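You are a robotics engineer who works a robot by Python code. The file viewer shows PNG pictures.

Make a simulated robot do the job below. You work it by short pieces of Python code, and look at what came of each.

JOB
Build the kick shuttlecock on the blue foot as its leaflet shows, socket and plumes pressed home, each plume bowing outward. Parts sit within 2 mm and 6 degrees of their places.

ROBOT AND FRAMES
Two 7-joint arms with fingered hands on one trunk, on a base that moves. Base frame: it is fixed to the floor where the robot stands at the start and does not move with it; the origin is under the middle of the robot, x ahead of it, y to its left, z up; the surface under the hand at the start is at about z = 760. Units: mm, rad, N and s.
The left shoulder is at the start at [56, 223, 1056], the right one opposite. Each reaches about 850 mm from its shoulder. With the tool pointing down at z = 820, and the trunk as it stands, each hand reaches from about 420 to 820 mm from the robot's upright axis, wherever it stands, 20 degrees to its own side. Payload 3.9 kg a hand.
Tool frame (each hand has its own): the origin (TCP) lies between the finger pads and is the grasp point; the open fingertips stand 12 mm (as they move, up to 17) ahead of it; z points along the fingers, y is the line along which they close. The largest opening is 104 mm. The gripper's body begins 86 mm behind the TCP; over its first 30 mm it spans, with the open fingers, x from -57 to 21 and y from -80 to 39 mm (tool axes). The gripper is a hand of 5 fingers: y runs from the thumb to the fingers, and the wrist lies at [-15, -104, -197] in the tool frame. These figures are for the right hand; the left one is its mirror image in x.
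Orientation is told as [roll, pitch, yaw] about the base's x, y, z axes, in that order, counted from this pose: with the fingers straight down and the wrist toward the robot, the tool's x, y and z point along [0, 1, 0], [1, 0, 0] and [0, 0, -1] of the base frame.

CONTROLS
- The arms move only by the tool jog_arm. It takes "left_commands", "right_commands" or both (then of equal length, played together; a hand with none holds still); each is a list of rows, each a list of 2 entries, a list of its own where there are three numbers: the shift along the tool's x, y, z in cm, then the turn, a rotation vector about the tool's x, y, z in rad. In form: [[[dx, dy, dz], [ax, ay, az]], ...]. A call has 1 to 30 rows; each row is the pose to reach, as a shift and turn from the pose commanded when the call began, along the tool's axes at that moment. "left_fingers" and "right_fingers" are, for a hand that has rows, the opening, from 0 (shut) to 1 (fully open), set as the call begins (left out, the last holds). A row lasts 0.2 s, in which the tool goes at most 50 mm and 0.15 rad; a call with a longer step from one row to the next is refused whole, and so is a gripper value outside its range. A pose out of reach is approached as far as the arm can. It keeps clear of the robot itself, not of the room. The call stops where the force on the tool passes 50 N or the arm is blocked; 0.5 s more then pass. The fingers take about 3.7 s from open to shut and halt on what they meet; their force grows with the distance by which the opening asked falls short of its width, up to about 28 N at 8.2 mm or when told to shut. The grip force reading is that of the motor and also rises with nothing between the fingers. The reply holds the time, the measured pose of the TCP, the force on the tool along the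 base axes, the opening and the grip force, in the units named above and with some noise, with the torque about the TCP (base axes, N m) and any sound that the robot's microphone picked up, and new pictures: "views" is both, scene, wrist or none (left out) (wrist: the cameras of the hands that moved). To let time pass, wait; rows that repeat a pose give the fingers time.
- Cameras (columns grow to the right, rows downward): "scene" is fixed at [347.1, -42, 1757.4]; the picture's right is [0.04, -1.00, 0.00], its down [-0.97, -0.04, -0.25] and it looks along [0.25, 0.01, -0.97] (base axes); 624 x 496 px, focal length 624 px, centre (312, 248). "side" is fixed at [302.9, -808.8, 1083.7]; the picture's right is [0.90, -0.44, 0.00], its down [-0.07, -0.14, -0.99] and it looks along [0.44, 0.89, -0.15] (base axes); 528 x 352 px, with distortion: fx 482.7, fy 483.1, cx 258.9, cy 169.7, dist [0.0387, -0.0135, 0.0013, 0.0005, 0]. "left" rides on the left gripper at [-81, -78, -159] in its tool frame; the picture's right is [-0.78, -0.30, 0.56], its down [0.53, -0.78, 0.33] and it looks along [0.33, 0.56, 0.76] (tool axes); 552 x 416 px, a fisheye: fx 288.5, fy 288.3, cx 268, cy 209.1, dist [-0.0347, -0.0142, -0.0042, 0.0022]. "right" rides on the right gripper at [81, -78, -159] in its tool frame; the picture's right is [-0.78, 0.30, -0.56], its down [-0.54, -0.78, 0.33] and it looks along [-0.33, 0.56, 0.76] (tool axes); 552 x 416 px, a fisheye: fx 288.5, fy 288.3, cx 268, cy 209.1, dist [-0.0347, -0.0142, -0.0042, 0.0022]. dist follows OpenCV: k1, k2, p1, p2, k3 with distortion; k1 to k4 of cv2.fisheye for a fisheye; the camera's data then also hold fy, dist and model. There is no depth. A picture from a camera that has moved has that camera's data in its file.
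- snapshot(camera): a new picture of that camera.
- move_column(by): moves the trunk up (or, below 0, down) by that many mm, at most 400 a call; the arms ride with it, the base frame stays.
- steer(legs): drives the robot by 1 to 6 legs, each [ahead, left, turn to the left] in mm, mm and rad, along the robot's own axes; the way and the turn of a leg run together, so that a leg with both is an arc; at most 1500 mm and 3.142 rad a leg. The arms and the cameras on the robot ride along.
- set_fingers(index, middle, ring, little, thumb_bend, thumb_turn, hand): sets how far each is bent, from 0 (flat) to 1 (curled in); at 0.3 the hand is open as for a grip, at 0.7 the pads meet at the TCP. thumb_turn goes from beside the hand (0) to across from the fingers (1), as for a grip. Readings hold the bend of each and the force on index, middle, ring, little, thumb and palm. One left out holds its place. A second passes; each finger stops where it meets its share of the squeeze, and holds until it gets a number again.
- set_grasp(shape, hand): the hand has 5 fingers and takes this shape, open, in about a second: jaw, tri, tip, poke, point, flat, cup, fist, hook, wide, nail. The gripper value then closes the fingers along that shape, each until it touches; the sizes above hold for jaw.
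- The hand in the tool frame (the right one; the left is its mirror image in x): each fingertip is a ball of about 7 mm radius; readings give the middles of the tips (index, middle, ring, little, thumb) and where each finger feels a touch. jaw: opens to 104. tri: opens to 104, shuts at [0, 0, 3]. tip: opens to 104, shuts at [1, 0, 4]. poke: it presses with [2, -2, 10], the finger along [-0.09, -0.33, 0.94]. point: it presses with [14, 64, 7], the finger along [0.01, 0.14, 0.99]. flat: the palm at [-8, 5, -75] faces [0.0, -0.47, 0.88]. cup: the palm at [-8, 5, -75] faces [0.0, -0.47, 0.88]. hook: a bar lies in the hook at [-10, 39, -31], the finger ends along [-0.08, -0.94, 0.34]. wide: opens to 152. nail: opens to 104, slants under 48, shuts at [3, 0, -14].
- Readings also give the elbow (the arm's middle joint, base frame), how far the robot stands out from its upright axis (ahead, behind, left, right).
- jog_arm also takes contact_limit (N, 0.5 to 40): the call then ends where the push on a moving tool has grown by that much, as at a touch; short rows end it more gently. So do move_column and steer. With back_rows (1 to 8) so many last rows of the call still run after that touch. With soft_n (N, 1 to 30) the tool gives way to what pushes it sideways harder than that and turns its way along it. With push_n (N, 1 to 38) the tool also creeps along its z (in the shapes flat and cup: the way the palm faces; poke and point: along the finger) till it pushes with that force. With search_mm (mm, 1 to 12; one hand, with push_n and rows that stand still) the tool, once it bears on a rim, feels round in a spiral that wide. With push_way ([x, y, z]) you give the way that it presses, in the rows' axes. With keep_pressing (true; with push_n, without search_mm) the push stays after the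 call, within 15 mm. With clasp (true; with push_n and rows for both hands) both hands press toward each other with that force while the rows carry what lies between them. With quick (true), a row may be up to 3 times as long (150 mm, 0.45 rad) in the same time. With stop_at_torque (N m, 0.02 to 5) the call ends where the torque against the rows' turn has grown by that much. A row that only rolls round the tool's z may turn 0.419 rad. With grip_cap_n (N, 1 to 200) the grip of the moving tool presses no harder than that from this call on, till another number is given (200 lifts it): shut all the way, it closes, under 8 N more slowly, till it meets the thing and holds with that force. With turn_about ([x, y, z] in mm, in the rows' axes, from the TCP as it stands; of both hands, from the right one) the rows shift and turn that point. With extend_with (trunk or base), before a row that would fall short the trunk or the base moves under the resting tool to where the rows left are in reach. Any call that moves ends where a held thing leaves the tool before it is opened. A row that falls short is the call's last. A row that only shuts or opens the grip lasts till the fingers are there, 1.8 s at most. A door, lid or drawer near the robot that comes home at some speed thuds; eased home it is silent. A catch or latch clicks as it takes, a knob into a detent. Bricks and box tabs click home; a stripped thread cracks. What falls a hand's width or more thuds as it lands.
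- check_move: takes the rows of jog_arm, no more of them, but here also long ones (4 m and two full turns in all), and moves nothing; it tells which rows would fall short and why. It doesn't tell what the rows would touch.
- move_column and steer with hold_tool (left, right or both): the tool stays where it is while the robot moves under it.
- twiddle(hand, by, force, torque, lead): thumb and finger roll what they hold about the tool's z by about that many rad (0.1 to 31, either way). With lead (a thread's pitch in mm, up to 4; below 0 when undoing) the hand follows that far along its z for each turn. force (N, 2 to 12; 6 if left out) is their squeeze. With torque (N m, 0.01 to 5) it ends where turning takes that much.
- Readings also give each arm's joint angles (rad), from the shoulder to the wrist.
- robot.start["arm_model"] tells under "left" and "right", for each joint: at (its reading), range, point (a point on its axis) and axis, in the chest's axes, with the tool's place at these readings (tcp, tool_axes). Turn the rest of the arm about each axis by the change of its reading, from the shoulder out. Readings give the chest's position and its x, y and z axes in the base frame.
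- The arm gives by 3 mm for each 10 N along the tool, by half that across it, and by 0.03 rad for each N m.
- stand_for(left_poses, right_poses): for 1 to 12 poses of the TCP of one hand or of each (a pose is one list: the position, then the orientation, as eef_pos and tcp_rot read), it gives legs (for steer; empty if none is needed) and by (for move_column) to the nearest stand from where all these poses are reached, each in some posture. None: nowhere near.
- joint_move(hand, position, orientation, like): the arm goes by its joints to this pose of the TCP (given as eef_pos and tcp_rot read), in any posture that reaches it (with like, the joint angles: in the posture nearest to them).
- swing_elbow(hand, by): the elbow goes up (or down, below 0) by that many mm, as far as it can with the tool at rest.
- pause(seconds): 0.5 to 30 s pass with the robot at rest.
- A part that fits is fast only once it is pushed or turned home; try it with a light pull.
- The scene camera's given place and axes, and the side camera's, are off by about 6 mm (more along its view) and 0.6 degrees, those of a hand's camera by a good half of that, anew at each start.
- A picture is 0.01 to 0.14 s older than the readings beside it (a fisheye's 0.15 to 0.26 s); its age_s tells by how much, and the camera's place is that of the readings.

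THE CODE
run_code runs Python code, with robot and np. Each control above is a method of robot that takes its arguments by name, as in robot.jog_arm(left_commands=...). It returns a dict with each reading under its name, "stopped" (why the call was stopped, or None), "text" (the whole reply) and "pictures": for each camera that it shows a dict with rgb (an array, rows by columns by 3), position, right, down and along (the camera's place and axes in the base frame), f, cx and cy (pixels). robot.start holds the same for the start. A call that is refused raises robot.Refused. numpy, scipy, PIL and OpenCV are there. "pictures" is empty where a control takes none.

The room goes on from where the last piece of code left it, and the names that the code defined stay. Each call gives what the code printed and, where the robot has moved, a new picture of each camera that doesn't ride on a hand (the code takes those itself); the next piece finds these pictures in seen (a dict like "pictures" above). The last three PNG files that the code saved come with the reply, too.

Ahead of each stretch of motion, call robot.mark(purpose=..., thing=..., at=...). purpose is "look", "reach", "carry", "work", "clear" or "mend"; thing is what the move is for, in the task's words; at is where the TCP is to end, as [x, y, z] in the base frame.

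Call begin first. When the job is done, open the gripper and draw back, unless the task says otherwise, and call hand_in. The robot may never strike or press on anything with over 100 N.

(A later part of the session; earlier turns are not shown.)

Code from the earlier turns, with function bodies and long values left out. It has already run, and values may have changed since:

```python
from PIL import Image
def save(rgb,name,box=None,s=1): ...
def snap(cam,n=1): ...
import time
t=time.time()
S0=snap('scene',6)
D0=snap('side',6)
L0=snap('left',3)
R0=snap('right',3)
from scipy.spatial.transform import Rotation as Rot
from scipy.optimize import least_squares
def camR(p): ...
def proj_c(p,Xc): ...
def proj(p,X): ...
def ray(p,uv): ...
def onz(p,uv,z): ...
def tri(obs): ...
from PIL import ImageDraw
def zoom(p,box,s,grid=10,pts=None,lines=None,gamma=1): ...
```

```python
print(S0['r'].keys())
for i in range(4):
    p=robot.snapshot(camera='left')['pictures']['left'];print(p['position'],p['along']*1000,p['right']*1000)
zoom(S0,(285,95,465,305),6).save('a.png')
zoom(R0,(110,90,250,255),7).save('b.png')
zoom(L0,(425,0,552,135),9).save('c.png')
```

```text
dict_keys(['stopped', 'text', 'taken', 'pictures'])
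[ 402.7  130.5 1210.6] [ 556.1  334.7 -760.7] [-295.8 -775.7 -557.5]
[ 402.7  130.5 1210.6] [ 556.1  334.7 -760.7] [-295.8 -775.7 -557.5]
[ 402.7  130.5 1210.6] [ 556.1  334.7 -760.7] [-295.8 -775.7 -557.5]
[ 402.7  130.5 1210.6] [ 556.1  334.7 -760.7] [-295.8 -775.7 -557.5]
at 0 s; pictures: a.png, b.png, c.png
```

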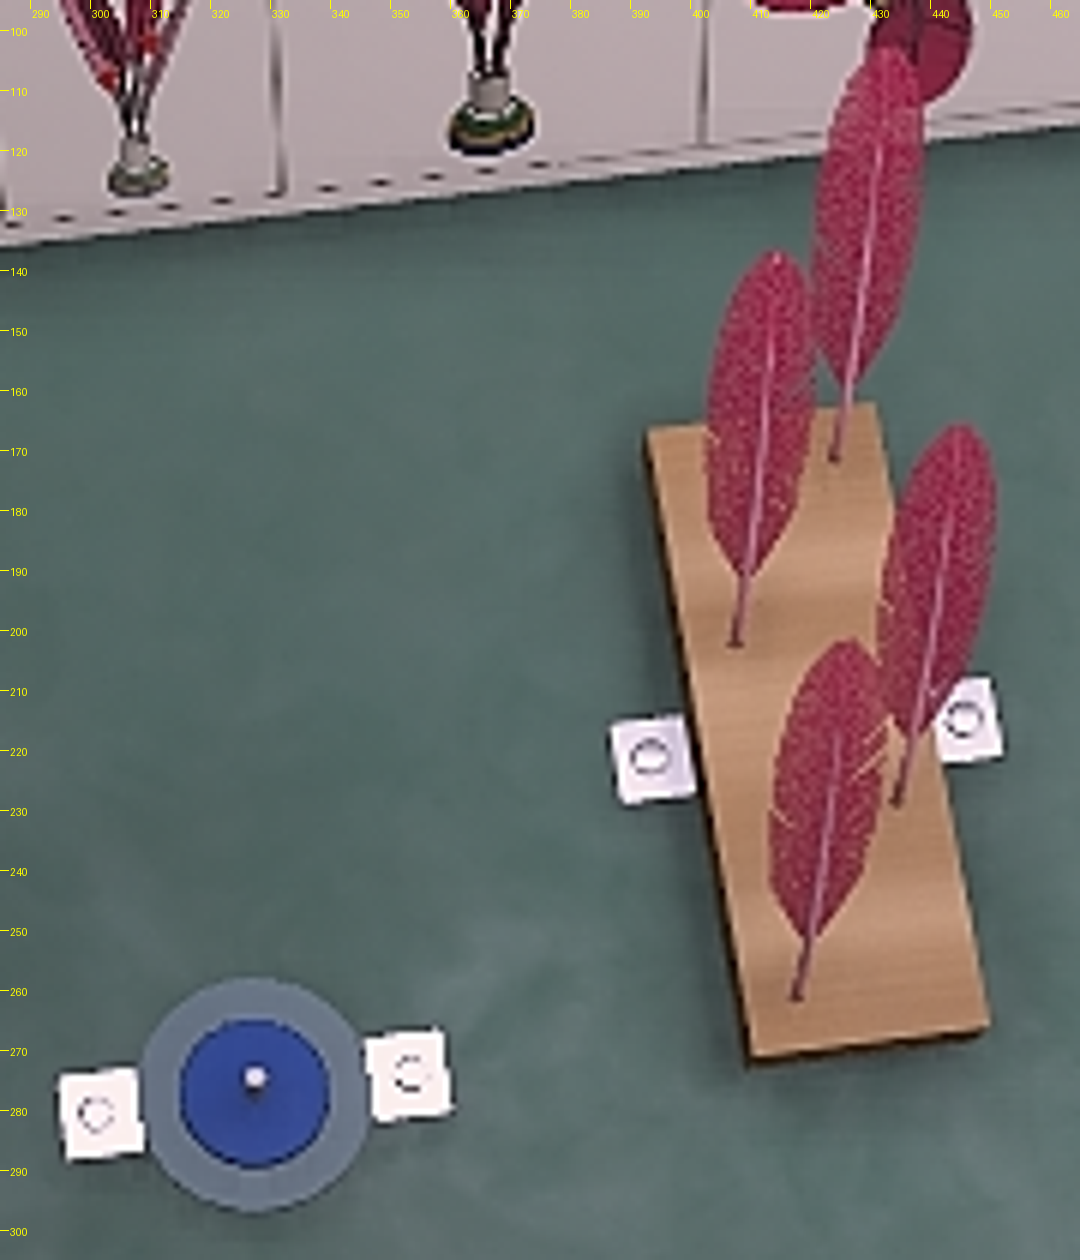

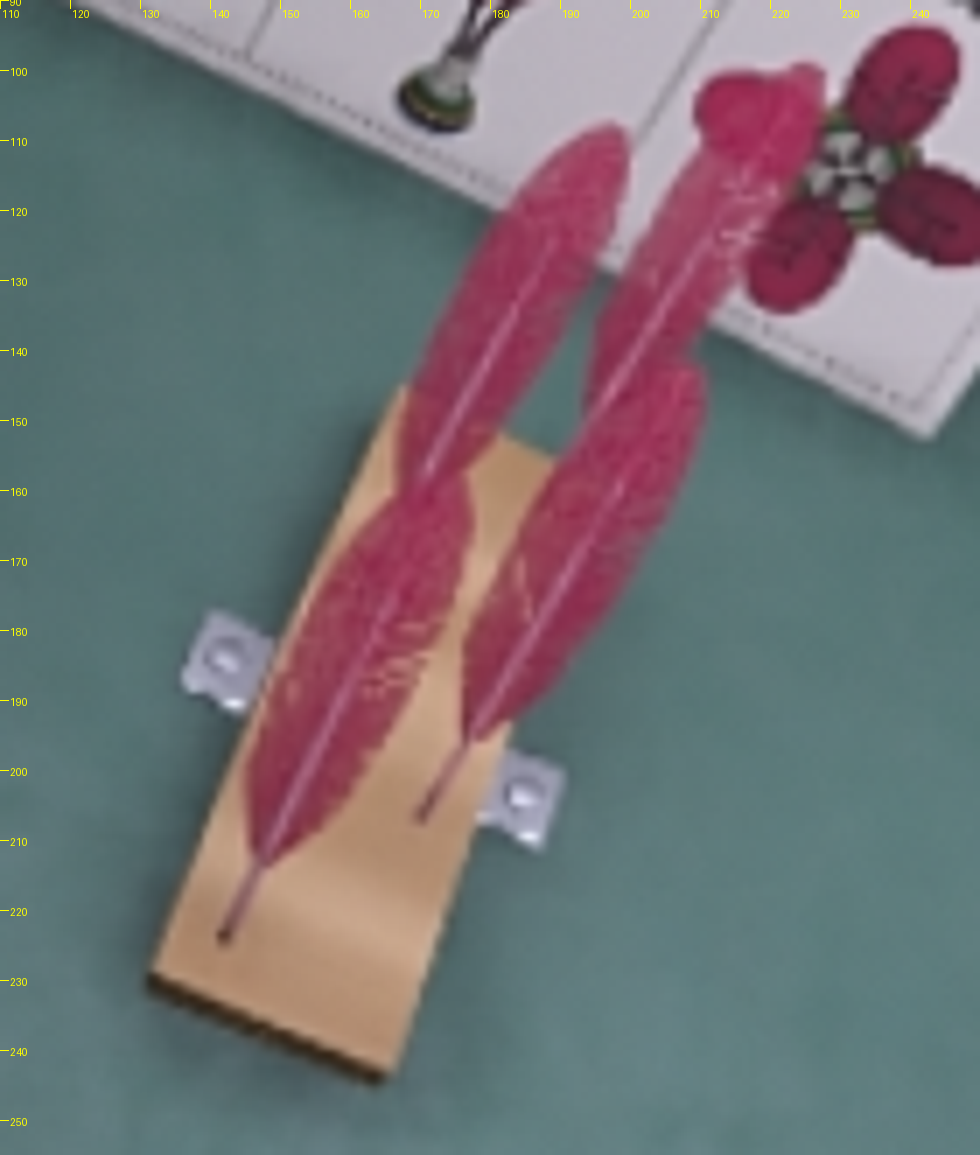

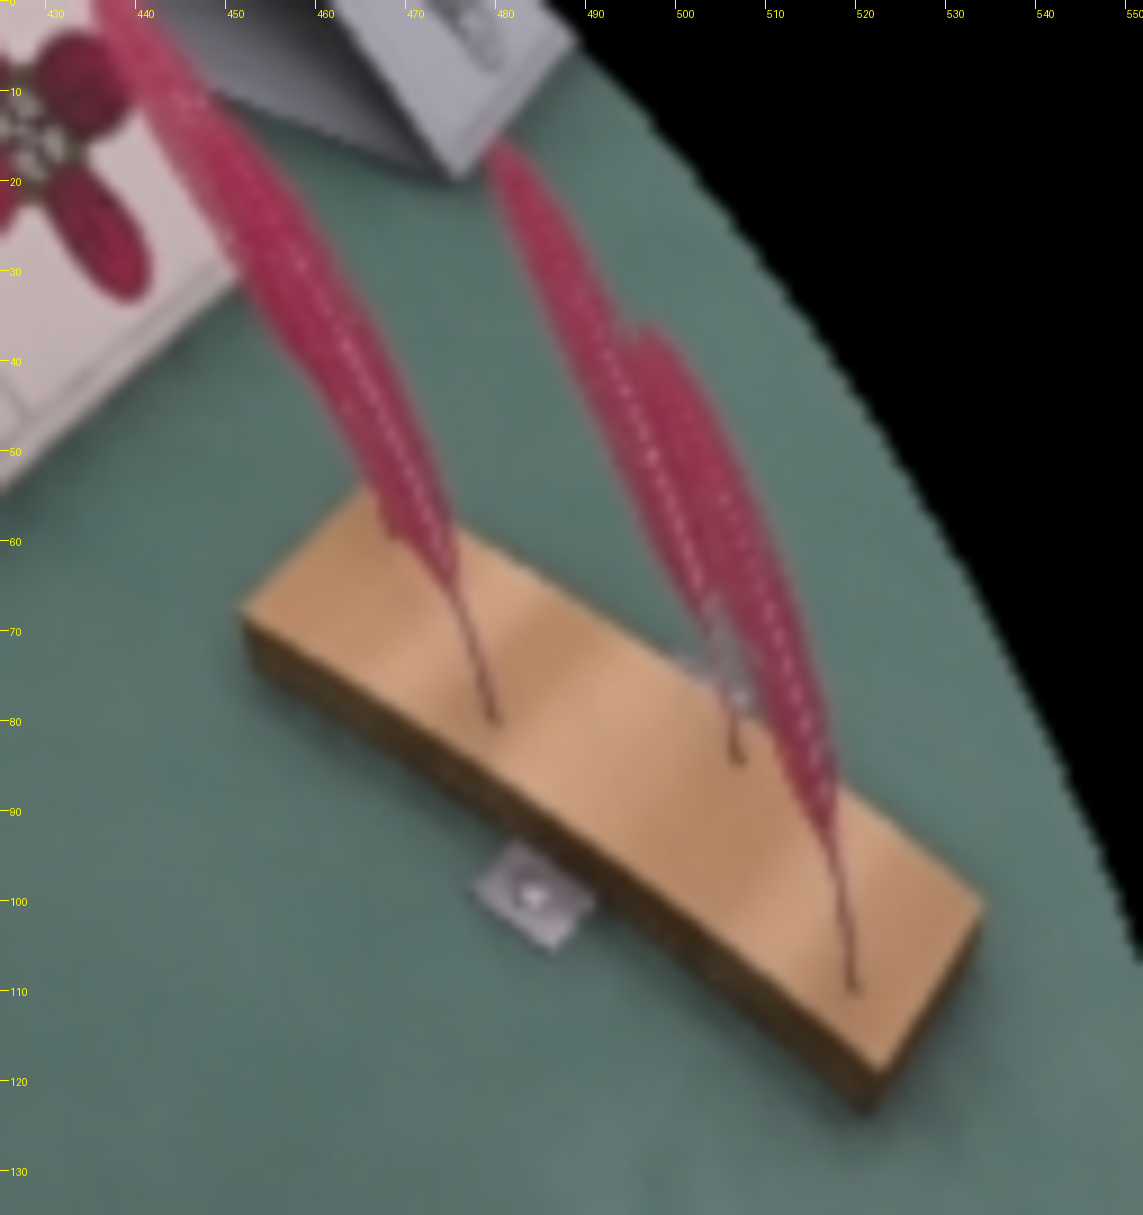

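```python
def Z(o,s): return lambda x,y:(o[0]+x/s,o[1]+y/s)
s1=Z((175,190),12);s2=Z((285,95),6);d1=Z((140,215),12);d2=Z((220,185),8);l1=Z((335,140),8);l2=Z((425,0),9);r1=Z((0,85),9);r2=Z((110,90),7)
lf=Z((0,0),2.5);sl=Z((190,0),5);dl=Z((270,110),6)
OB={
'bFL':dict(S=s1(130,260),L=l1(47,466),R=r1(215,78)),
'bFR':dict(S=s1(987,153),D=d1(1094,452),L=l1(435,100),R=r1(556,245)),
'bNR':dict(S=s1(1074,985),D=d1(462,600),L=l1(816,463),R=r1(269,697)),
'bNL':dict(S=s1(197,1095),D=d1(150,415),L=l1(380,874)),
'yel':dict(S=s1(797,323),D=d1(878,352),L=l1(414,225),R=r1(403,249)),
'grn':dict(S=s1(355,857),D=d1(356,330),L=l1(383,664)),
'wsh':dict(S=s1(895,855),D=d1(512,496),L=l1(670,459),R=r1(240,552)),
'sock':dict(S=s1(356,505),D=d1(603,244),L=l1(252,467),R=r1(170,205)),
'pin':dict(S=s2(255,1077),D=d1(649,702),L=l1(1187,163),R=r1(593,940)),
'foot':dict(S=s2(255,1092),D=d1(652,828),L=l1(1181,208),R=r1(599,984)),
'sNL':dict(S=s2(752,1056),D=d2(90,962),L=l2(879,1072),R=r2(151,970)),
'sNR':dict(S=s2(990,1024),D=d2(292,1086),L=l2(985,905),R=r2(393,1074)),
'sFL':dict(S=s2(647,428),D=d2(797,741),L=l2(238,607),R=r2(402,384)),
'sFR':dict(S=s2(875,402),D=d2(1018,836)),
'h1':dict(S=s2(796,996),D=d2(198,964),L=l2(853,990),R=r2(224,937)),
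'h2':dict(S=s2(896,802),D=d2(527,963),L=l2(738,760),R=r2(421,818)),
'h3':dict(S=s2(735,642),D=d2(608,835),L=l2(494,722)),
'h4':dict(S=s2(834,458),D=d2(916,834)),
't1':dict(S=s2(850,638),D=d2(430,190),L=l2(640,325)),
't2':dict(S=s2(963,423),L=l2(493,138),R=r2(695,362)),
't3':dict(S=s2(778,249),D=d2(815,122),R=r2(618,123)),
't4':dict(S=s2(889,46),D=d2(1118,118),R=r2(815,64)),
'v1':dict(S=s2(810,940),D=d2(233,778),R=r2(264,865)),
'v2':dict(S=s2(913,740),D=d2(562,775),R=r2(470,745)),
'v3':dict(S=s2(747,578),D=d2(643,665),L=l2(453,595)),
'v4':dict(S=s2(849,390),D=d2(947,665)),
'lfBL':dict(S=sl(222,710),L=lf(853,323),R=lf(207,180),D=d2(383,447)),
'lfBR':dict(S=sl(1430,572),R=lf(607,381),D=dl(970,1178)),
'lfTL':dict(L=lf(583,48),D=dl(290,72)),
'lfTR':dict(R=lf(808,109),D=dl(1347,130)),
}
CAM=dict(S=S0,D=D0,L=L0,R=R0)
def corr(p,c):
    q=dict(p);M=camR(p)
    q['position']=p['position']+c[:3]@M
    M2=Rot.from_rotvec(c[3:6]).as_matrix().T@M
    q['right'],q['down'],q['along']=M2;return q
names=list(OB)
X0=np.array([tri([(CAM[c],np.array(uv)) for c,uv in OB[n].items()])[0] for n in names])
sig=dict(S=[4,4,6,.008,.008,.008],D=[4,4,6,.008,.008,.008],L=[2,2,3,.004,.004,.004],R=[2,2,3,.004,.004,.004])
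def res(x):
    C={k:corr(CAM[k],x[6*i:6*i+6]) for i,k in enumerate('SDLR')};X=x[24:].reshape(-1,3);o=[]
    for n,Xn in zip(names,X):
        w=1.0 if n[0] in 'tvl' else .3
        for c,uv in OB[n].items(): o+=list((proj(C[c],Xn)[0]-uv)/w)
    for i,k in enumerate('SDLR'): o+=list(x[6*i:6*i+6]/sig[k])
    for g in (['bFL','bFR','bNR','bNL'],['sNL','sNR','sFL','sFR','h1','h2','h3','h4'],['lfBL','lfBR'],['lfTL','lfTR']):
        z=np.array([X[names.index(n),2] for n in g]);o+=list((z-z.mean())/.05)
    return np.array(o)
r=least_squares(res,np.r_[np.zeros(24),X0.ravel()],x_scale='jac')
CC={k:r.x[6*i:6*i+6] for i,k in enumerate('SDLR')}
for k in CC: print(k,CC[k][:3],np.degrees(CC[k][3:]))
W=dict(zip(names,r.x[24:].reshape(-1,3)))
for n in names: print(n,W[n],{c:np.round(proj(corr(CAM[c],CC[c]),W[n])[0]-uv,1).tolist() for c,uv in OB[n].items()})
```

```text
S [-1.01 -1.48  0.76] [ 0.01 -0.52 -0.34]
D [ 1.   -6.25 -2.39] [0.15 0.03 0.45]
L [ 0.12 -0.75  6.08] [-0.24 -0.1   0.08]
R [-0.21  2.25 -3.35] [-0.3  -0.12 -0.09]
bFL [653.1  189.04 772.29] {'S': [0.0, -0.1], 'L': [-0.1, -0.1], 'R': [-0.2, 0.3]}
bFR [673.71  72.19 772.29] {'S': [-0.2, -0.2], 'D': [-0.0, -0.0], 'L': [0.1, 0.2], 'R': [0.3, 0.1]}
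bNR [556.18  51.67 772.29] {'S': [0.4, 0.2], 'D': [0.1, 0.0], 'L': [-0.1, 0.2], 'R': [-0.0, -0.5]}
bNL [535.85 168.86 772.29] {'S': [-0.0, 0.3], 'D': [0.2, -0.1], 'L': [-0.1, -0.2]}
yel [642.87  94.17 788.14] {'S': [-0.0, 0.1], 'D': [-0.1, 0.1], 'L': [-0.1, -0.1], 'R': [0.1, -0.0]}
grn [566.39 147.44 788.62] {'S': [-0.0, -0.1], 'D': [-0.2, 0.1], 'L': [-0.0, -0.1]}
wsh [572.17  76.95 779.16] {'S': [-0.1, -0.2], 'D': [-0.1, 0.0], 'L': [0.1, -0.0], 'R': [-0.0, 0.1]}
sock [612.57 149.73 797.12] {'S': [0.1, -0.1], 'D': [-0.0, 0.0], 'L': [0.1, 0.1], 'R': [-0.0, -0.1]}
pin [553.55 -49.15 789.87] {'S': [-0.0, -0.2], 'D': [0.1, -0.0], 'L': [-0.0, 0.0], 'R': [-0.1, 0.2]}
foot [553.26 -49.46 771.08] {'S': [-0.0, -0.1], 'D': [0.0, 0.1], 'L': [0.1, 0.0], 'R': [-0.1, -0.1]}
sNL [ 566.15 -180.97  783.38] {'S': [0.1, -0.0], 'D': [-0.1, -0.3], 'L': [0.0, -0.1], 'R': [-0.0, 0.1]}
sNR [ 577.12 -243.86  783.39] {'S': [-0.0, 0.3], 'D': [-0.1, 0.0], 'L': [-0.2, -0.2], 'R': [0.1, -0.1]}
sFL [ 742.86 -150.69  783.39] {'S': [0.0, 0.1], 'D': [0.3, 0.1], 'L': [-0.0, 0.5], 'R': [-0.0, -0.1]}
sFR [ 753.28 -213.46  783.39] {'S': [-0.1, 0.1], 'D': [0.1, 0.2]}
h1 [ 583.01 -192.22  783.39] {'S': [-0.1, -0.0], 'D': [-0.1, 0.1], 'L': [-0.1, -0.2], 'R': [-0.0, 0.2]}
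h2 [ 637.96 -219.14  783.39] {'S': [0.0, 0.0], 'D': [0.1, -0.2], 'L': [0.2, 0.2], 'R': [0.0, -0.0]}
h3 [ 681.35 -175.27  783.39] {'S': [-0.1, 0.1], 'D': [0.1, -0.0], 'L': [0.0, -0.1]}
h4 [ 736.32 -202.42  783.39] {'S': [0.0, 0.0], 'D': [-0.0, -0.1]}
t1 [ 636.99 -182.96  921.36] {'S': [-0.2, -0.3], 'D': [-0.2, 0.3], 'L': [0.4, -0.3]}
t2 [ 691.76 -209.65  921.44] {'S': [-0.3, -0.2], 'L': [0.0, -0.3], 'R': [0.0, 0.4]}
t3 [ 734.91 -165.52  921.57] {'S': [-0.3, -0.3], 'D': [-0.2, -0.1], 'R': [0.2, 0.5]}
t4 [ 789.7  -192.58  921.48] {'S': [-0.1, -0.2], 'D': [-0.4, 0.2], 'R': [0.4, 0.1]}
v1 [ 590.62 -191.21  817.38] {'S': [0.4, -0.5], 'D': [-0.3, 0.1], 'R': [-0.3, -0.0]}
v2 [ 645.26 -217.99  817.33] {'S': [0.4, -0.2], 'D': [-0.3, 0.2], 'R': [-0.1, -0.3]}
v3 [ 689.34 -173.75  816.46] {'S': [-0.1, -0.6], 'D': [-0.4, 0.2], 'L': [0.5, -0.1]}
v4 [ 743.45 -201.18  816.46] {'S': [0.2, -0.4], 'D': [-0.4, 0.2]}
lfBL [782.72 118.59 768.83] {'S': [0.1, -0.4], 'L': [0.0, 0.3], 'R': [-0.2, 0.4], 'D': [0.0, 0.1]}
lfBR [ 851.15 -294.02  768.83] {'S': [-0.1, -0.3], 'R': [0.3, 0.4], 'D': [-0.2, -0.2]}
lfTL [ 928.76  142.17 1028.29] {'L': [-0.1, -0.1], 'D': [-0.1, 0.1]}
lfTR [ 999.12 -268.91 1028.29] {'R': [0.1, -0.1], 'D': [-0.0, 0.2]}
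at 0 s; pictures: none, as the robot has not moved
```

```python
from scipy.ndimage import map_coordinates, gaussian_filter1d
from scipy.spatial.transform import Slerp
RT0=np.array([[0,1,0],[1,0,0],[0,0,-1.]]).T
def rpy2R(a): return Rot.from_euler('xyz',a).as_matrix()@RT0
def R2rpy(R): return Rot.from_matrix(R@RT0.T).as_euler('xyz')
def rv(v): return Rot.from_rotvec(np.array(v,float)).as_matrix()
def Rz(d): return rv([0,0,np.radians(d)])
def unit(v): v=np.array(v,float);return v/np.linalg.norm(v)
def circ(c,r,n=(0,0,1),a=None):
    n=unit(n);e1=unit(np.array([1.,0,0])-n*n[0]);e2=np.cross(n,e1)
    if a is None:a=np.linspace(0,2*np.pi,73)
    return np.array(c)+r*(np.outer(np.cos(a),e1)+np.outer(np.sin(a),e2))
def samp(rgb,uv):
    uv=np.asarray(uv);return np.stack([map_coordinates(rgb[...,k].astype(float),[uv[...,1]-.5,uv[...,0]-.5],order=1,mode='nearest') for k in range(3)],-1)
def edges(p,uv,nrm,w=2.5):
    t=np.arange(-w-1,w+1.01,.1)
    c=samp(p['rgb'],uv[:,None,:]+t[None,:,None]*nrm[:,None,:])
    g=np.linalg.norm(gaussian_filter1d(c,5,axis=1,order=1),axis=2)*10
    g[:,:10]=0;g[:,-10:]=0
    i=g.argmax(1);k=np.arange(len(uv));ok=(i>10)&(i<len(t)-11)
    e=uv+t[i][:,None]*nrm
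    return e,g[k,i]*ok,samp(p['rgb'],e-1.5*nrm),samp(p['rgb'],e+1.5*nrm)
def circ_edges(p,c,r,n=(0,0,1),a=None,w=2.5):
    if a is None:a=np.linspace(0,2*np.pi,60,endpoint=False)
    uv=proj(p,circ(c,r,n,a));tg=proj(p,circ(c,r,n,a+.01))-uv
    nr=np.c_[tg[:,1],-tg[:,0]];nr/=np.linalg.norm(nr,axis=1)[:,None]
    nr*=np.sign(((uv-proj(p,c))*nr).sum(1))[:,None]
    e,g,ci,co=edges(p,uv,nr,w);return dict(a=a,e=e,n=nr,g=g,ci=ci,co=co)
C0={k:corr(CAM[k],CC[k]) for k in CAM}
x=np.r_[W['wsh'],-.27,-.22,17.]
for it in range(4):
    E={k:circ_edges(C0[k],x[:3],x[5],(x[3],x[4],1),w=2) for k in C0}
    def f(x):
        return np.concatenate([((proj(C0[k],circ(x[:3],x[5],(x[3],x[4],1),e['a']))-e['e'])*e['n']).sum(1)[e['g']>10] for k,e in E.items()])
    r=least_squares(f,x,loss='soft_l1',f_scale=.2);x=r.x
print(x,r.fun.std(),'tilt',np.degrees(np.arctan(np.hypot(x[3],x[4]))),'az',np.degrees(np.arctan2(x[4],x[3])))
wsh=x.copy()
AM=robot.start['arm_model']
def fk(h,q,cp,cR):
    m=AM[h];R=np.eye(3);t=np.zeros(3);pts=[]
    for i in range(7):
        p=np.array(m['point'][i]);pts.append(R@p+t)
        Ri=rv(unit(m['axis'][i])*(q[i]-m['at'][i]));t=t+R@(p-Ri@p);R=R@Ri
    return cp+cR@(R@np.array(m['tcp'])+t),cR@R@np.array(m['tool_axes']).T,cp+np.array(pts)@cR.T
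last=robot.start
for h in('left','right'):
    p,R,pts=fk(h,last[h+'_joint angles'],np.array(last['chest position']),np.array(last['chest axes']).T);print(p,R2rpy(R)*1000,pts)
    pc=robot.start['pictures'][h];Rt=rpy2R(last[h+'_tcp_rot'])
    print((pc['position']-last[h+'_eef_pos'])@Rt,camR(pc)@Rt*1000)
```

```text
[572.23  76.81 778.95  -0.24  -0.31  16.54] 0.22192804649347853 tilt 21.21029364386817 az -127.57740052139266
[ 479.11  209.69 1052.75] [ 1.03 -1.6  -0.14] [[  55.25  152.5  1055.43]
 [  55.25  222.   1055.44]
 [ 126.77  288.99 1047.87]
 [ 304.19  435.65 1044.04]
 [ 338.6   373.75 1112.93]
 [ 374.35  224.57 1249.88]
 [ 407.52  224.62 1205.98]]
[ -80.06  -79.86 -158.04] [[-776.26 -293.15  558.11]
 [ 533.52 -777.09  333.89]
 [ 335.82  556.95  759.63]]
[ 501.53 -275.1  1082.95] [ 0.48 -1.64 -1.1 ] [[  55.27 -154.6  1055.46]
 [  55.27 -224.1  1055.45]
 [ 119.44 -298.53 1052.74]
 [ 279.69 -463.62 1060.96]
 [ 327.6  -416.47 1133.31]
 [ 396.81 -290.07 1280.04]
 [ 429.92 -290.1  1236.18]]
[  80.74  -78.23 -157.57] [[-777.06  294.92 -556.06]
 [-534.43 -775.84  335.35]
 [-332.51  557.76  760.49]]
at 0 s; pictures: none, as the robot has not moved
```

```python
LOG=[]
def upd(r,h=None,show=True):
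    global last
    last=r;LOG.append({k:v for k,v in r.items() if k!='pictures'})
    if show:
        print('t',r.get('clock'),'stopped:',r['stopped'],'|',[ (k,v) for k,v in r.items() if k not in robot.start and k!='pictures'])
        for h in ([h] if h else ['left','right']):
            print(h,'pos',r[h+'_eef_pos'],'rot',r[h+'_tcp_rot'],'F',r[h+'_ft_force'],'T',r[h+'_ft_torque'],'w',r[h+'_grip_width'],'gf',r[h+'_grasp_force'],'ff',r[h+'_finger forces'])
            print('   tips',r[h+'_fingertips'],'bend',r[h+'_bend'],'q',r[h+'_joint angles'])
    return r
def pose(h): return np.array(last[h+'_eef_pos'],float),rpy2R(last[h+'_tcp_rot'])
CMD={h:pose(h) for h in('left','right')}
def rows_from(h,poses):
    p0,R0_=CMD[h]
    return [[((p-p0)@R0_/10).tolist(),Rot.from_matrix(R0_.T@R).as_rotvec().tolist()] for p,R in poses]
def path(start,wps,v=40,w=.12,blend=.5,ease=True,n=None):
    # smooth path through waypoints (corners rounded), v mm/row, w rad/row at most
    pts=[start]+list(wps);P=[];Q=[]
    vs=v if isinstance(v,(list,tuple)) else [v]*len(wps)
    for (a,Ra),(b,Rb),vv in zip(pts[:-1],pts[1:],vs):
        ang=Rot.from_matrix(Ra.T@Rb).magnitude();L=max(np.linalg.norm(np.array(b)-a)/vv,ang/w,1e-3)
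        m=max(int(L*50),2);t=np.linspace(0,1,m,endpoint=False)
        P+=list(np.array(a)+np.outer(t,np.array(b)-a));Q+=list(Slerp([0,1],Rot.from_matrix([Ra,Rb]))(t).as_quat())
    P.append(np.array(pts[-1][0],float));Q.append(Rot.from_matrix(pts[-1][1]).as_quat())
    P=np.array(P);Q=np.array(Q)
    for i in range(1,len(Q)):
        if Q[i]@Q[i-1]<0:Q[i]*=-1
    if blend>0:
        k=int(blend*50*2);pad=lambda A:np.r_[np.repeat(A[:1],k,0),A,np.repeat(A[-1:],k,0)]
        P=gaussian_filter1d(pad(P),blend*50,axis=0,mode='nearest',truncate=2);Q=gaussian_filter1d(pad(Q),blend*50,axis=0,mode='nearest',truncate=2)
    n=n or max(1,int(np.ceil((len(P)-1)/50)))
    idx=np.round(np.linspace(0,len(P)-1,n+1)).astype(int)[1:]
    return [(P[i],Rot.from_quat(Q[i]).as_matrix()) for i in idx]
def play(h,poses,fingers=None,show=True,**kw):
    for i in range(0,len(poses),30):
        ch=poses[i:i+30];a={h+'_commands':rows_from(h,ch)}
        if fingers is not None and i==0:a[h+'_fingers']=float(fingers)
        r=robot.jog_arm(**a,**kw);upd(r,h,show and (i+30>=len(poses) or bool(r['stopped'])))
        if r['stopped'] or 'push_n' in kw or 'soft_n' in kw: CMD[h]=pose(h)
        else: CMD[h]=(np.array(ch[-1][0],float),ch[-1][1])
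        if r['stopped']:break
    return r
def go(h,wps,v=40,w=.12,blend=.5,fingers=None,**kw): return play(h,path(CMD[h],wps,v,w,blend),fingers,**kw)
def chk(h,wps):
    r=robot.check_move(**{h+'_commands':rows_from(h,wps)});print(r['text']);return r
RL=rpy2R([0,0,np.radians(-37.6)])
robot.mark(purpose='reach',thing='yellow disc',at=[643,94,786])
r=upd(robot.set_grasp(shape='tip',hand='left'),'left')
chk('left',[(np.array([643,94,840.]),RL),(np.array([643,94,786.]),RL),(np.array([553,-49,800.]),RL),(np.array([553,-49,772.]),RL),(np.array([566,147,786.]),RL)])
L1=snap('left',2);print({k:v for k,v in L1.items() if k not in('rgb','r')})
D1=snap('side',1)
zoom(L1,(0,0,552,416),2.5,50).save('a.png')
```

```text
t 0.9 stopped: None | []
left pos [482.5, 210.1, 1052.4] rot [0.0, 0.002, -0.002] F [0.5, 1.1, -0.2] T [-0.01, 0.0, -0.05] w 103.2 gf 0.1 ff [0.1, 0.0, 0.1, 0.1, 0.0, 0.1]
   tips [[-1.3, 58.2, 2.7], [9.1, -4.1, -41.6], [25.1, -7.3, -50.1], [36.4, -9.7, -54.8], [0.0, -59.1, 2.1]] bend [0.31, 0.9, 0.92, 0.92, 0.3, 0.97] q [1.625, 0.749, -0.723, 2.002, 1.168, -2.012, 0.93]
every row is in reach
left fingertips at the last pose, as now bent (base frame): [[610.0, 112.0, 784.0], [567.0, 157.0, 829.0], [574.0, 172.0, 837.0], [579.0, 182.0, 842.0], [518.0, 184.0, 785.0]]
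{'position': array([ 402.9,  130.1, 1210.6]), 'right': array([-0.3 , -0.78, -0.56]), 'down': array([-0.78,  0.54, -0.33]), 'along': array([ 0.56,  0.34, -0.76]), 'f': 288.5, 'cx': 268.0, 'cy': 209.1, 'fy': 288.3, 'dist': array([-0.03, -0.01, -0.  ,  0.  ]), 'model': 'fisheye', 'age_s': 0.225}
at 1 s; pictures: scene, side, a.png
```

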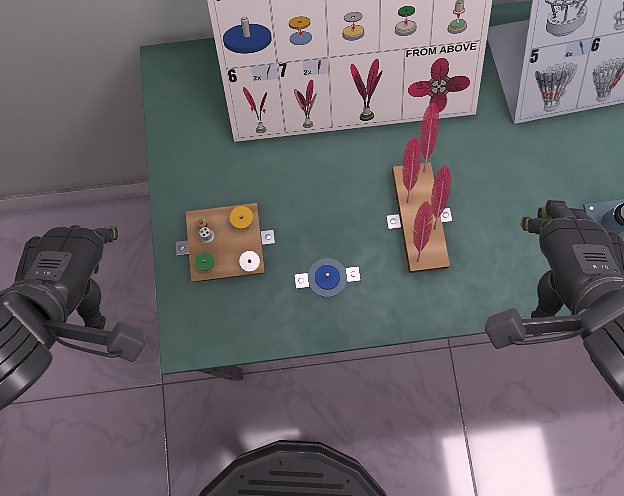

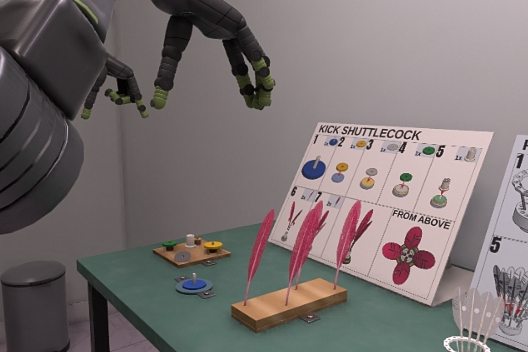

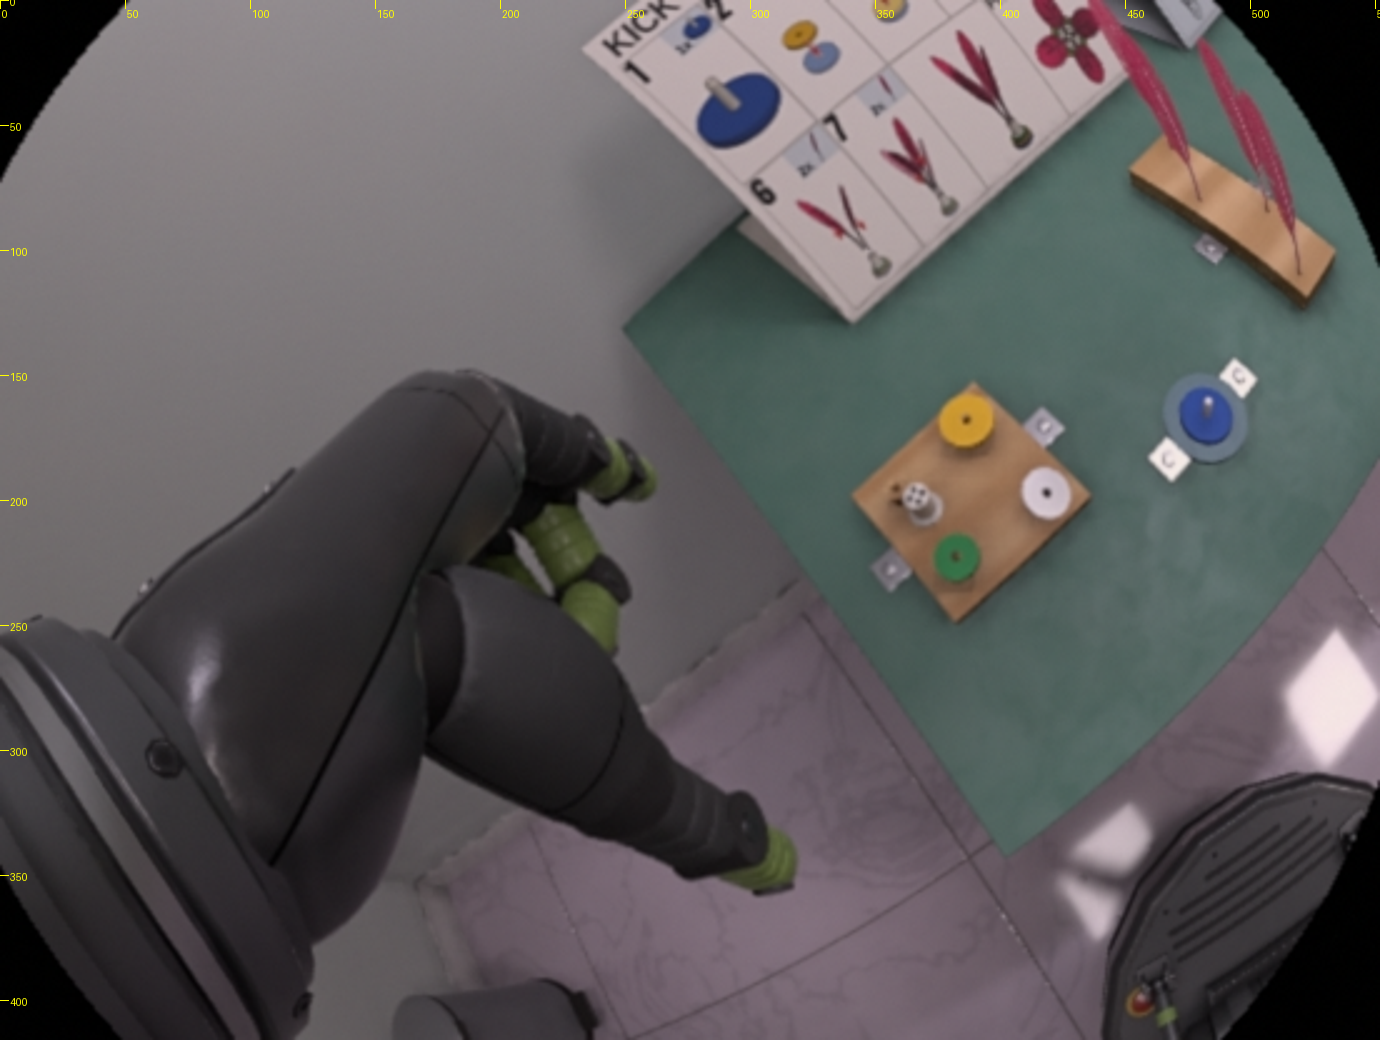

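```python
robot.mark(purpose='reach',thing='yellow disc',at=[643,94,786])
r=go('left',[(np.array([635,100,865.]),RL),(np.array([643,94,828.]),RL)],v=[40,25],fingers=.5)
print(r['text'])
L2=snap('left',4);D2=snap('side',4);S2=snap('scene',3);R2=snap('right',3)
for p in (L2,D2,S2,R2):p['rd']=LOG[-1]
zoom(L2,(200,60,552,400),3.5,20).save('a.png')
zoom(D2,(140,170,280,310),8).save('b.png')
```

```text
t 4.2 stopped: None | [("left joints allow a turn about the tool's z of", [1.047, -2.269])]
left pos [641.0, 95.9, 830.5] rot [0.005, 0.004, -0.656] F [-0.3, 0.0, -0.3] T [-0.01, 0.0, -0.01] w 51.3 gf 0.0 ff [0.0, 0.0, 0.0, 0.0, 0.0, 0.0]
   tips [[-1.2, 33.2, 3.4], [8.9, -3.6, -47.2], [25.1, -7.1, -55.4], [35.9, -8.5, -62.6], [-0.3, -33.9, 3.7]] bend [0.5, 0.93, 0.95, 0.96, 0.51, 1.0] q [1.358, 0.475, -1.026, 1.374, 1.096, -1.201, 0.096]
clock: 4.2
left_eef_pos: [641.0, 95.9, 830.5]
left_tcp_rot: [0.005, 0.004, -0.656]
left_ft_force: [-0.3, 0.0, -0.3]
left_ft_torque: [-0.01, 0.0, -0.01]
left_grip_width: 51.3
left_grasp_force: 0.0
left_shape: tip
left_bend: [0.5, 0.93, 0.95, 0.96, 0.51, 1.0]
left_finger forces: [0.0, 0.0, 0.0, 0.0, 0.0, 0.0]
left_fingertips: [[-1.2, 33.2, 3.4], [8.9, -3.6, -47.2], [25.1, -7.1, -55.4], [35.9, -8.5, -62.6], [-0.3, -33.9, 3.7]]
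left_joint angles: [1.358, 0.475, -1.026, 1.374, 1.096, -1.201, 0.096]
left_elbow: [337.0, 358.3, 956.5]
right_eef_pos: [502.9, -274.6, 1082.5]
right_tcp_rot: [0.001, 0.005, 0.0]
right_ft_force: [-0.6, -0.6, -0.3]
right_ft_torque: [-0.02, -0.02, 0.01]
right_grip_width: 103.6
right_grasp_force: 0.2
right_shape: jaw
right_bend: [0.3, 0.3, 0.3, 0.3, 0.3, 0.97]
right_finger forces: [0.0, 0.0, 0.0, 0.1, 0.1, 0.1]
right_fingertips: [[6.6, 58.2, 3.6], [-11.5, 59.0, 4.2], [-27.0, 58.8, 0.0], [-42.9, 57.7, -19.6], [-0.8, -58.7, 1.7]]
right_joint angles: [1.689, 0.859, -0.716, 1.84, -1.93, 1.948, -2.419]
right_elbow: [279.7, -462.3, 1062.5]
left joints allow a turn about the tool's z of: [1.047, -2.269]
trunk travel left (down, up): [-180.0, 212.0]
robot x, y, heading: [2.4, 2.2, 0.005]
stands out: [698.0, 422.0, 437.0, 544.0]
chest position: [19.0, -1.1, 1061.8]
chest axes: [[0.9867, 0.0001, -0.1625], [0.0, 1.0, 0.0007], [0.1625, -0.0007, 0.9867]]
at 4 s; pictures: scene, side, a.png, b.png
```

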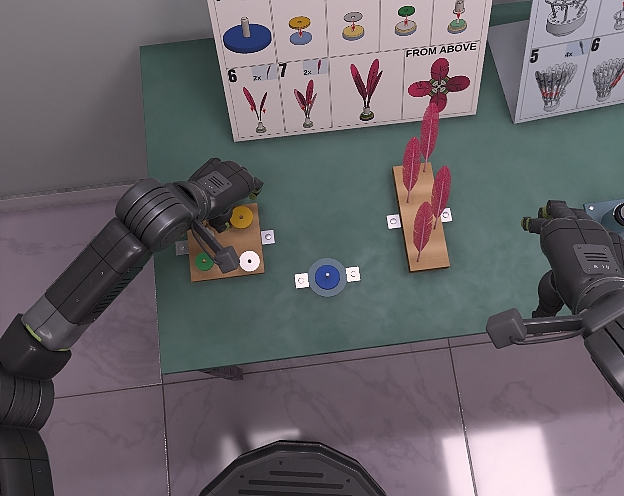

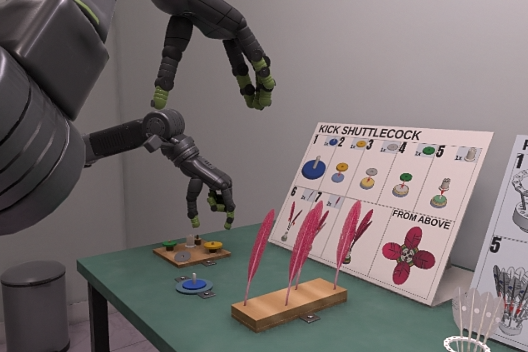

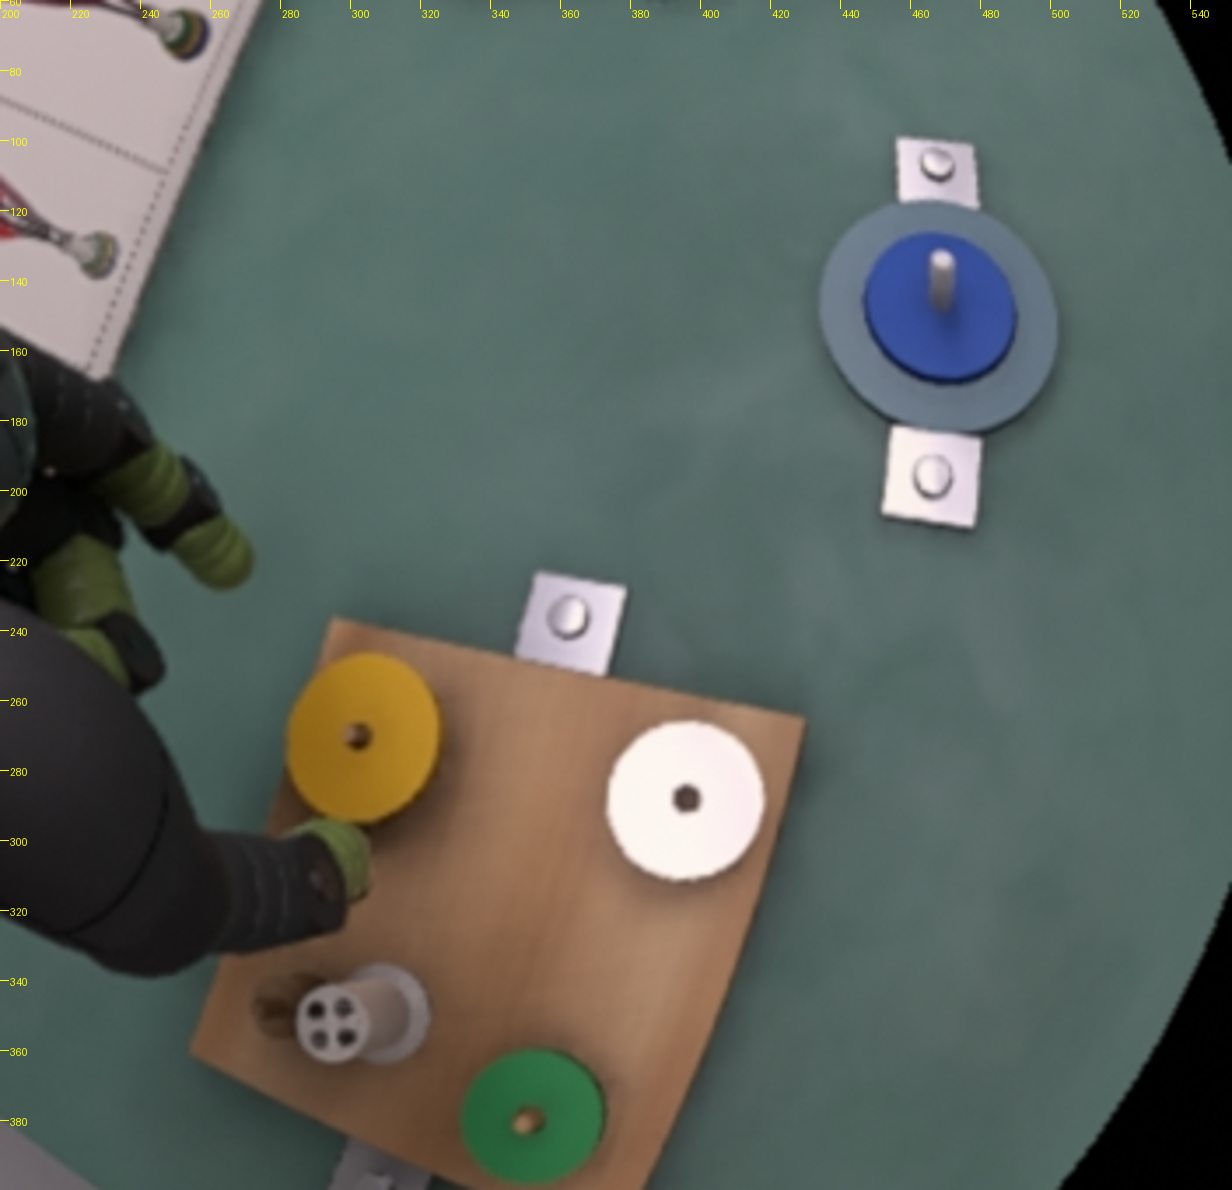

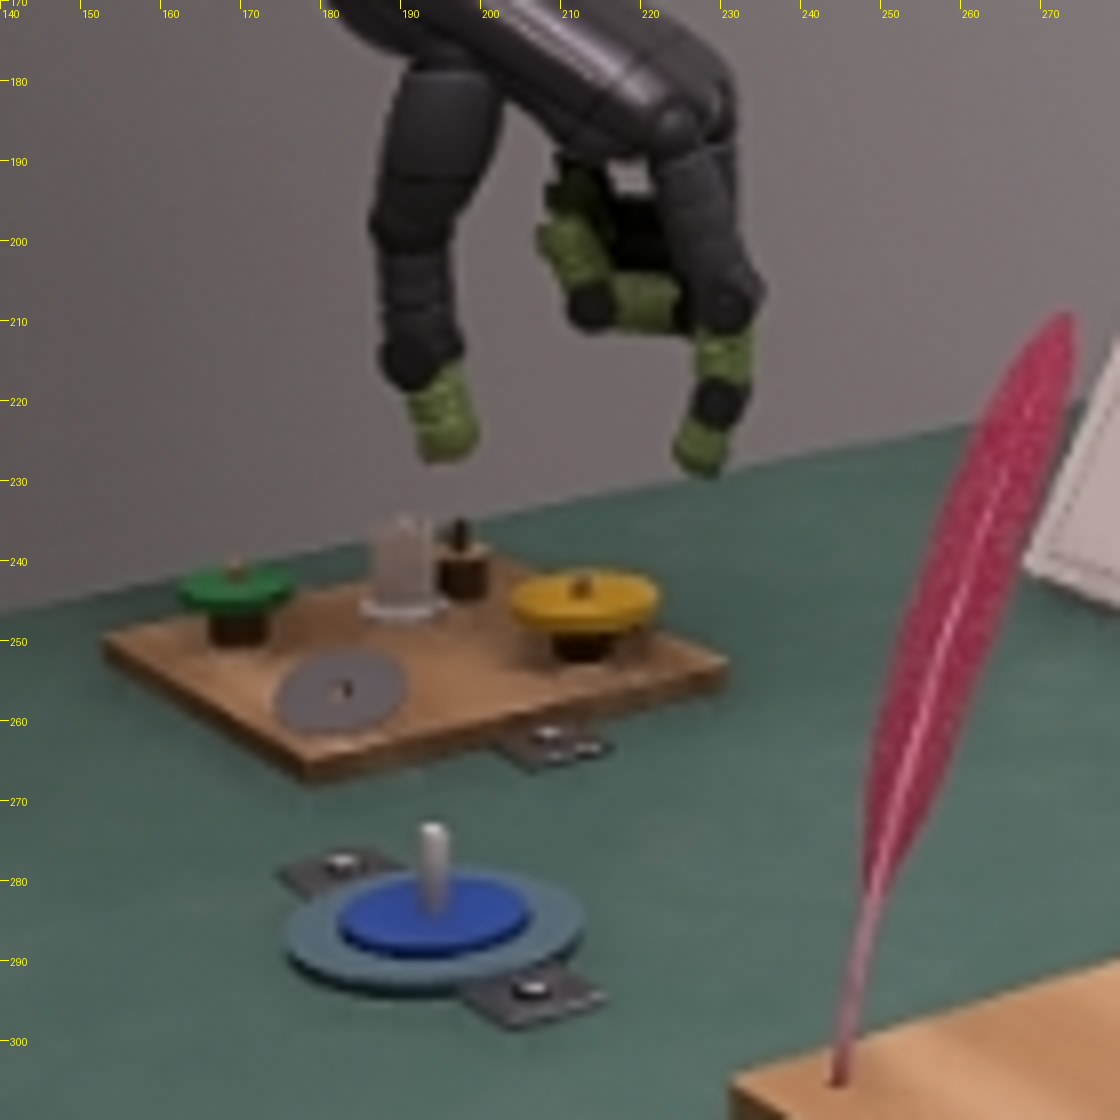

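```python
l3=Z((200,60),3.5);d3=Z((140,170),8)
PIC=dict(S=S0,D=D0,L=L0,R=R0,L2=L2)
for n,xy in dict(bFR=(332,617),bNR=(805,718),bFL=(189,1049),yel=(362,736),wsh=(686,799),grn=(531,1120),sock=(332,1023),pin=(942,258),foot=(941,304)).items(): OB[n]['L2']=l3(*xy)
def tipsW(rd,h): return np.array(rd[h+'_eef_pos'])+np.array(rd[h+'_fingertips'])@rpy2R(rd[h+'_tcp_rot']).T
T=tipsW(L2['rd'],'left')
KN=[('D',T[0],d3(700,452),.7),('D',T[4],d3(445,433),.7),('L2',T[0],l3(222,560),1.2),('L2',T[4],l3(333,857),1.5)]
PL=[['bFL','bFR','bNR','bNL'],['sNL','sNR','sFL','sFR','h1','h2','h3','h4'],['lfBL','lfBR'],['lfTL','lfTR']]
def BA(show=True,extra=None):
    global W,CC,PN
    names=list(OB);hp=[k for k in PIC if k[0] in 'LR']
    for n in names:
        if n not in W: W[n]=tri([(corr(PIC[c],CC[c[0]]),np.array(uv[:2])) for c,uv in OB[n].items()])[0]
    byp={k:[(names.index(n),OB[n][k]) for n in names if k in OB[n]] for k in PIC}
    nb=24+6*len(hp)
    def cams(x):
        C={}
        for k in PIC:
            i='SDLR'.index(k[0]);C[k]=corr(PIC[k],x[6*i:6*i+6])
            if k in hp: j=24+6*hp.index(k);C[k]=corr(C[k],x[j:j+6])
        return C
    def res(x):
        C=cams(x);X=x[nb:].reshape(-1,3);o=[]
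        for k,l in byp.items():
            if not l: continue
            w=np.array([uv[2] if len(uv)>2 else (1.0 if names[i][0] in 'tvl' else .3) for i,uv in l])
            o.append(((proj(C[k],X[[i for i,_ in l]])-np.array([uv[:2] for _,uv in l]))/w[:,None]).ravel())
        for k,Xw,uv,s in KN:o.append((proj(C[k],Xw)[0]-uv)/s)
        for i,k in enumerate('SDLR'): o.append(x[6*i:6*i+6]/sig[k])
        o.append((x[24:nb].reshape(-1,6)/[.3,.3,.3,.001,.001,.001]).ravel())
        for g in PL:
            z=np.array([X[names.index(n),2] for n in g]);o.append((z-z.mean())/.05)
        o.append((X[names.index('pin'),:2]-X[names.index('foot'),:2])/.1)
        if extra:o.append(extra(dict(zip(names,X))))
        return np.concatenate(o)
    x0=np.r_[np.concatenate([CC[k] for k in 'SDLR']),np.zeros(6*len(hp)),np.concatenate([W[n] for n in names])]
    r=least_squares(res,x0,x_scale='jac')
    CC={k:r.x[6*i:6*i+6] for i,k in enumerate('SDLR')};W.update(zip(names,r.x[nb:].reshape(-1,3)));C=cams(r.x)
    PN={k:r.x[24+6*i:30+6*i] for i,k in enumerate(hp)}
    print('cost',r.cost*2,len(r.fun)-len(r.x))
    for k in CC: print(k,CC[k][:3],np.degrees(CC[k][3:]))
    for k in PN: print(' n',k,PN[k][:3],np.degrees(PN[k][3:]))
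    if show:
        for n in names: print(n,W[n],{c:np.round(proj(C[c],W[n])[0]-uv[:2],1).tolist() for c,uv in OB[n].items()})
    for k,Xw,uv,s in KN:print(k,proj(C[k],Xw)[0]-uv)
    return C
sig['L']=sig['R']=[2.5,2.5,4,.005,.005,.005]
C=BA()
def cc(p,k): return corr(p,CC[k])
def ball(p,c,r): return proj(p,circ(c,r,c-p['position']))
p=cc(L2,'L');zoom(p,(230,190,340,330),8,lines=[ball(p,T[0],7),ball(p,T[4],7),proj(p,circ(W['yel'],19))],gamma=.6).save('a.png')
p=cc(D2,'D');zoom(p,(175,195,245,260),14,lines=[ball(p,T[0],7),ball(p,T[4],7),proj(p,circ(W['yel'],19)),proj(p,circ(W['yel']-[0,0,4],19))],gamma=.7).save('b.png')
```

```text
cost 60.931108397255365 150
S [-2.11 -1.75  0.99] [-0.05 -0.63 -0.27]
D [-0.62 -4.44 -0.69] [0.16 0.05 0.53]
L [-2.12  0.94  8.53] [-0.3  -0.06  0.16]
R [-2.58  1.47 -3.01] [-0.35 -0.22 -0.04]
 n L [ 0.02  0.06 -0.08] [-0.02  0.03  0.02]
 n R [-0.04  0.02 -0.02] [-0.01 -0.01 -0.  ]
 n L2 [-0.05 -0.04  0.13] [ 0.   -0.03 -0.02]
bFL [653.34 192.55 770.07] {'S': [0.1, -0.2], 'L': [-0.2, -0.2], 'R': [-0.1, 0.2], 'L2': [0.1, 0.1]}
bFR [673.48  75.51 770.07] {'S': [-0.2, -0.1], 'D': [-0.1, -0.0], 'L': [0.1, 0.2], 'R': [0.2, 0.2], 'L2': [-0.1, -0.1]}
bNR [555.93  55.28 770.07] {'S': [0.2, 0.2], 'D': [0.1, 0.0], 'L': [-0.2, 0.3], 'R': [-0.1, -0.5], 'L2': [0.1, -0.1]}
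bNL [535.67 172.5  770.07] {'S': [0.0, 0.3], 'D': [0.2, -0.0], 'L': [-0.1, -0.1]}
yel [642.54  97.32 785.96] {'S': [0.1, 0.2], 'D': [-0.2, 0.1], 'L': [0.1, -0.1], 'R': [0.0, 0.1], 'L2': [-0.2, 0.0]}
grn [566.13 151.2  786.85] {'S': [-0.2, -0.1], 'D': [-0.2, -0.1], 'L': [-0.1, -0.0], 'L2': [0.1, -0.2]}
wsh [571.94  80.27 777.1 ] {'S': [-0.0, -0.2], 'D': [-0.1, 0.0], 'L': [0.1, -0.1], 'R': [-0.0, 0.1], 'L2': [0.0, 0.0]}
sock [612.47 153.24 795.13] {'S': [0.0, -0.1], 'D': [0.0, -0.0], 'L': [0.0, 0.1], 'R': [-0.0, -0.1], 'L2': [0.0, -0.0]}
pin [552.98 -46.26 788.2 ] {'S': [0.1, -0.1], 'D': [0.0, -0.2], 'L': [0.3, -0.1], 'R': [-0.1, 0.3], 'L2': [0.0, 0.2]}
foot [552.96 -46.26 768.78] {'S': [-0.0, -0.1], 'D': [0.1, 0.1], 'L': [0.1, 0.0], 'R': [-0.1, -0.1], 'L2': [-0.1, -0.0]}
sNL [ 565.71 -178.05  781.02] {'S': [0.1, -0.0], 'D': [-0.1, -0.3], 'L': [0.0, -0.1], 'R': [-0.1, 0.1]}
sNR [ 576.63 -241.05  781.02] {'S': [-0.0, 0.2], 'D': [-0.1, 0.1], 'L': [-0.2, -0.2], 'R': [0.1, -0.1]}
sFL [ 742.61 -147.84  781.03] {'S': [0.0, 0.1], 'D': [0.3, 0.1], 'L': [-0.0, 0.4], 'R': [-0.0, -0.1]}
sFR [ 753.   -210.73  781.03] {'S': [-0.1, 0.0], 'D': [0.1, 0.2]}
h1 [ 582.58 -189.33  781.02] {'S': [-0.1, -0.0], 'D': [-0.1, 0.1], 'L': [-0.1, -0.2], 'R': [-0.0, 0.1]}
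h2 [ 637.55 -216.33  781.02] {'S': [0.0, -0.0], 'D': [0.1, -0.1], 'L': [0.2, 0.2], 'R': [-0.0, -0.1]}
h3 [ 681.03 -172.39  781.02] {'S': [-0.1, 0.1], 'D': [0.1, -0.0], 'L': [0.0, -0.1]}
h4 [ 736.04 -199.66  781.02] {'S': [0.1, -0.0], 'D': [-0.0, -0.1]}
t1 [ 636.8  -180.29  919.22] {'S': [-0.3, -0.3], 'D': [-0.1, 0.3], 'L': [0.5, -0.3]}
t2 [ 691.78 -207.14  918.99] {'S': [-0.4, -0.2], 'L': [0.1, -0.3], 'R': [0.0, 0.4]}
t3 [ 734.78 -162.96  919.41] {'S': [-0.3, -0.3], 'D': [-0.2, -0.1], 'R': [0.2, 0.5]}
t4 [ 789.61 -190.09  919.23] {'S': [-0.2, -0.2], 'D': [-0.4, 0.2], 'R': [0.4, 0.1]}
v1 [ 590.19 -188.41  815.17] {'S': [0.4, -0.5], 'D': [-0.3, 0.1], 'R': [-0.3, -0.0]}
v2 [ 644.88 -215.26  815.04] {'S': [0.4, -0.2], 'D': [-0.3, 0.2], 'R': [-0.1, -0.3]}
v3 [ 689.1  -170.92  814.1 ] {'S': [-0.1, -0.6], 'D': [-0.4, 0.3], 'L': [0.5, -0.1]}
v4 [ 743.22 -198.47  814.08] {'S': [0.2, -0.4], 'D': [-0.4, 0.2]}
lfBL [782.93 121.98 766.28] {'S': [0.1, -0.4], 'L': [-0.1, 0.3], 'R': [-0.2, 0.4], 'D': [0.1, 0.1]}
lfBR [ 850.87 -291.43  766.28] {'S': [-0.1, -0.3], 'R': [0.3, 0.4], 'D': [-0.2, -0.2]}
lfTL [ 929.25  145.17 1025.92] {'L': [-0.1, -0.2], 'D': [-0.1, 0.2]}
lfTR [ 999.1  -266.78 1025.92] {'R': [0.2, -0.1], 'D': [-0.1, 0.1]}
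D [ 0.14 -0.28]
D [0.58 0.61]
L2 [ 0.26 -1.19]
L2 [-0.09  2.38]
at 4 s; pictures: a.png, b.png
```

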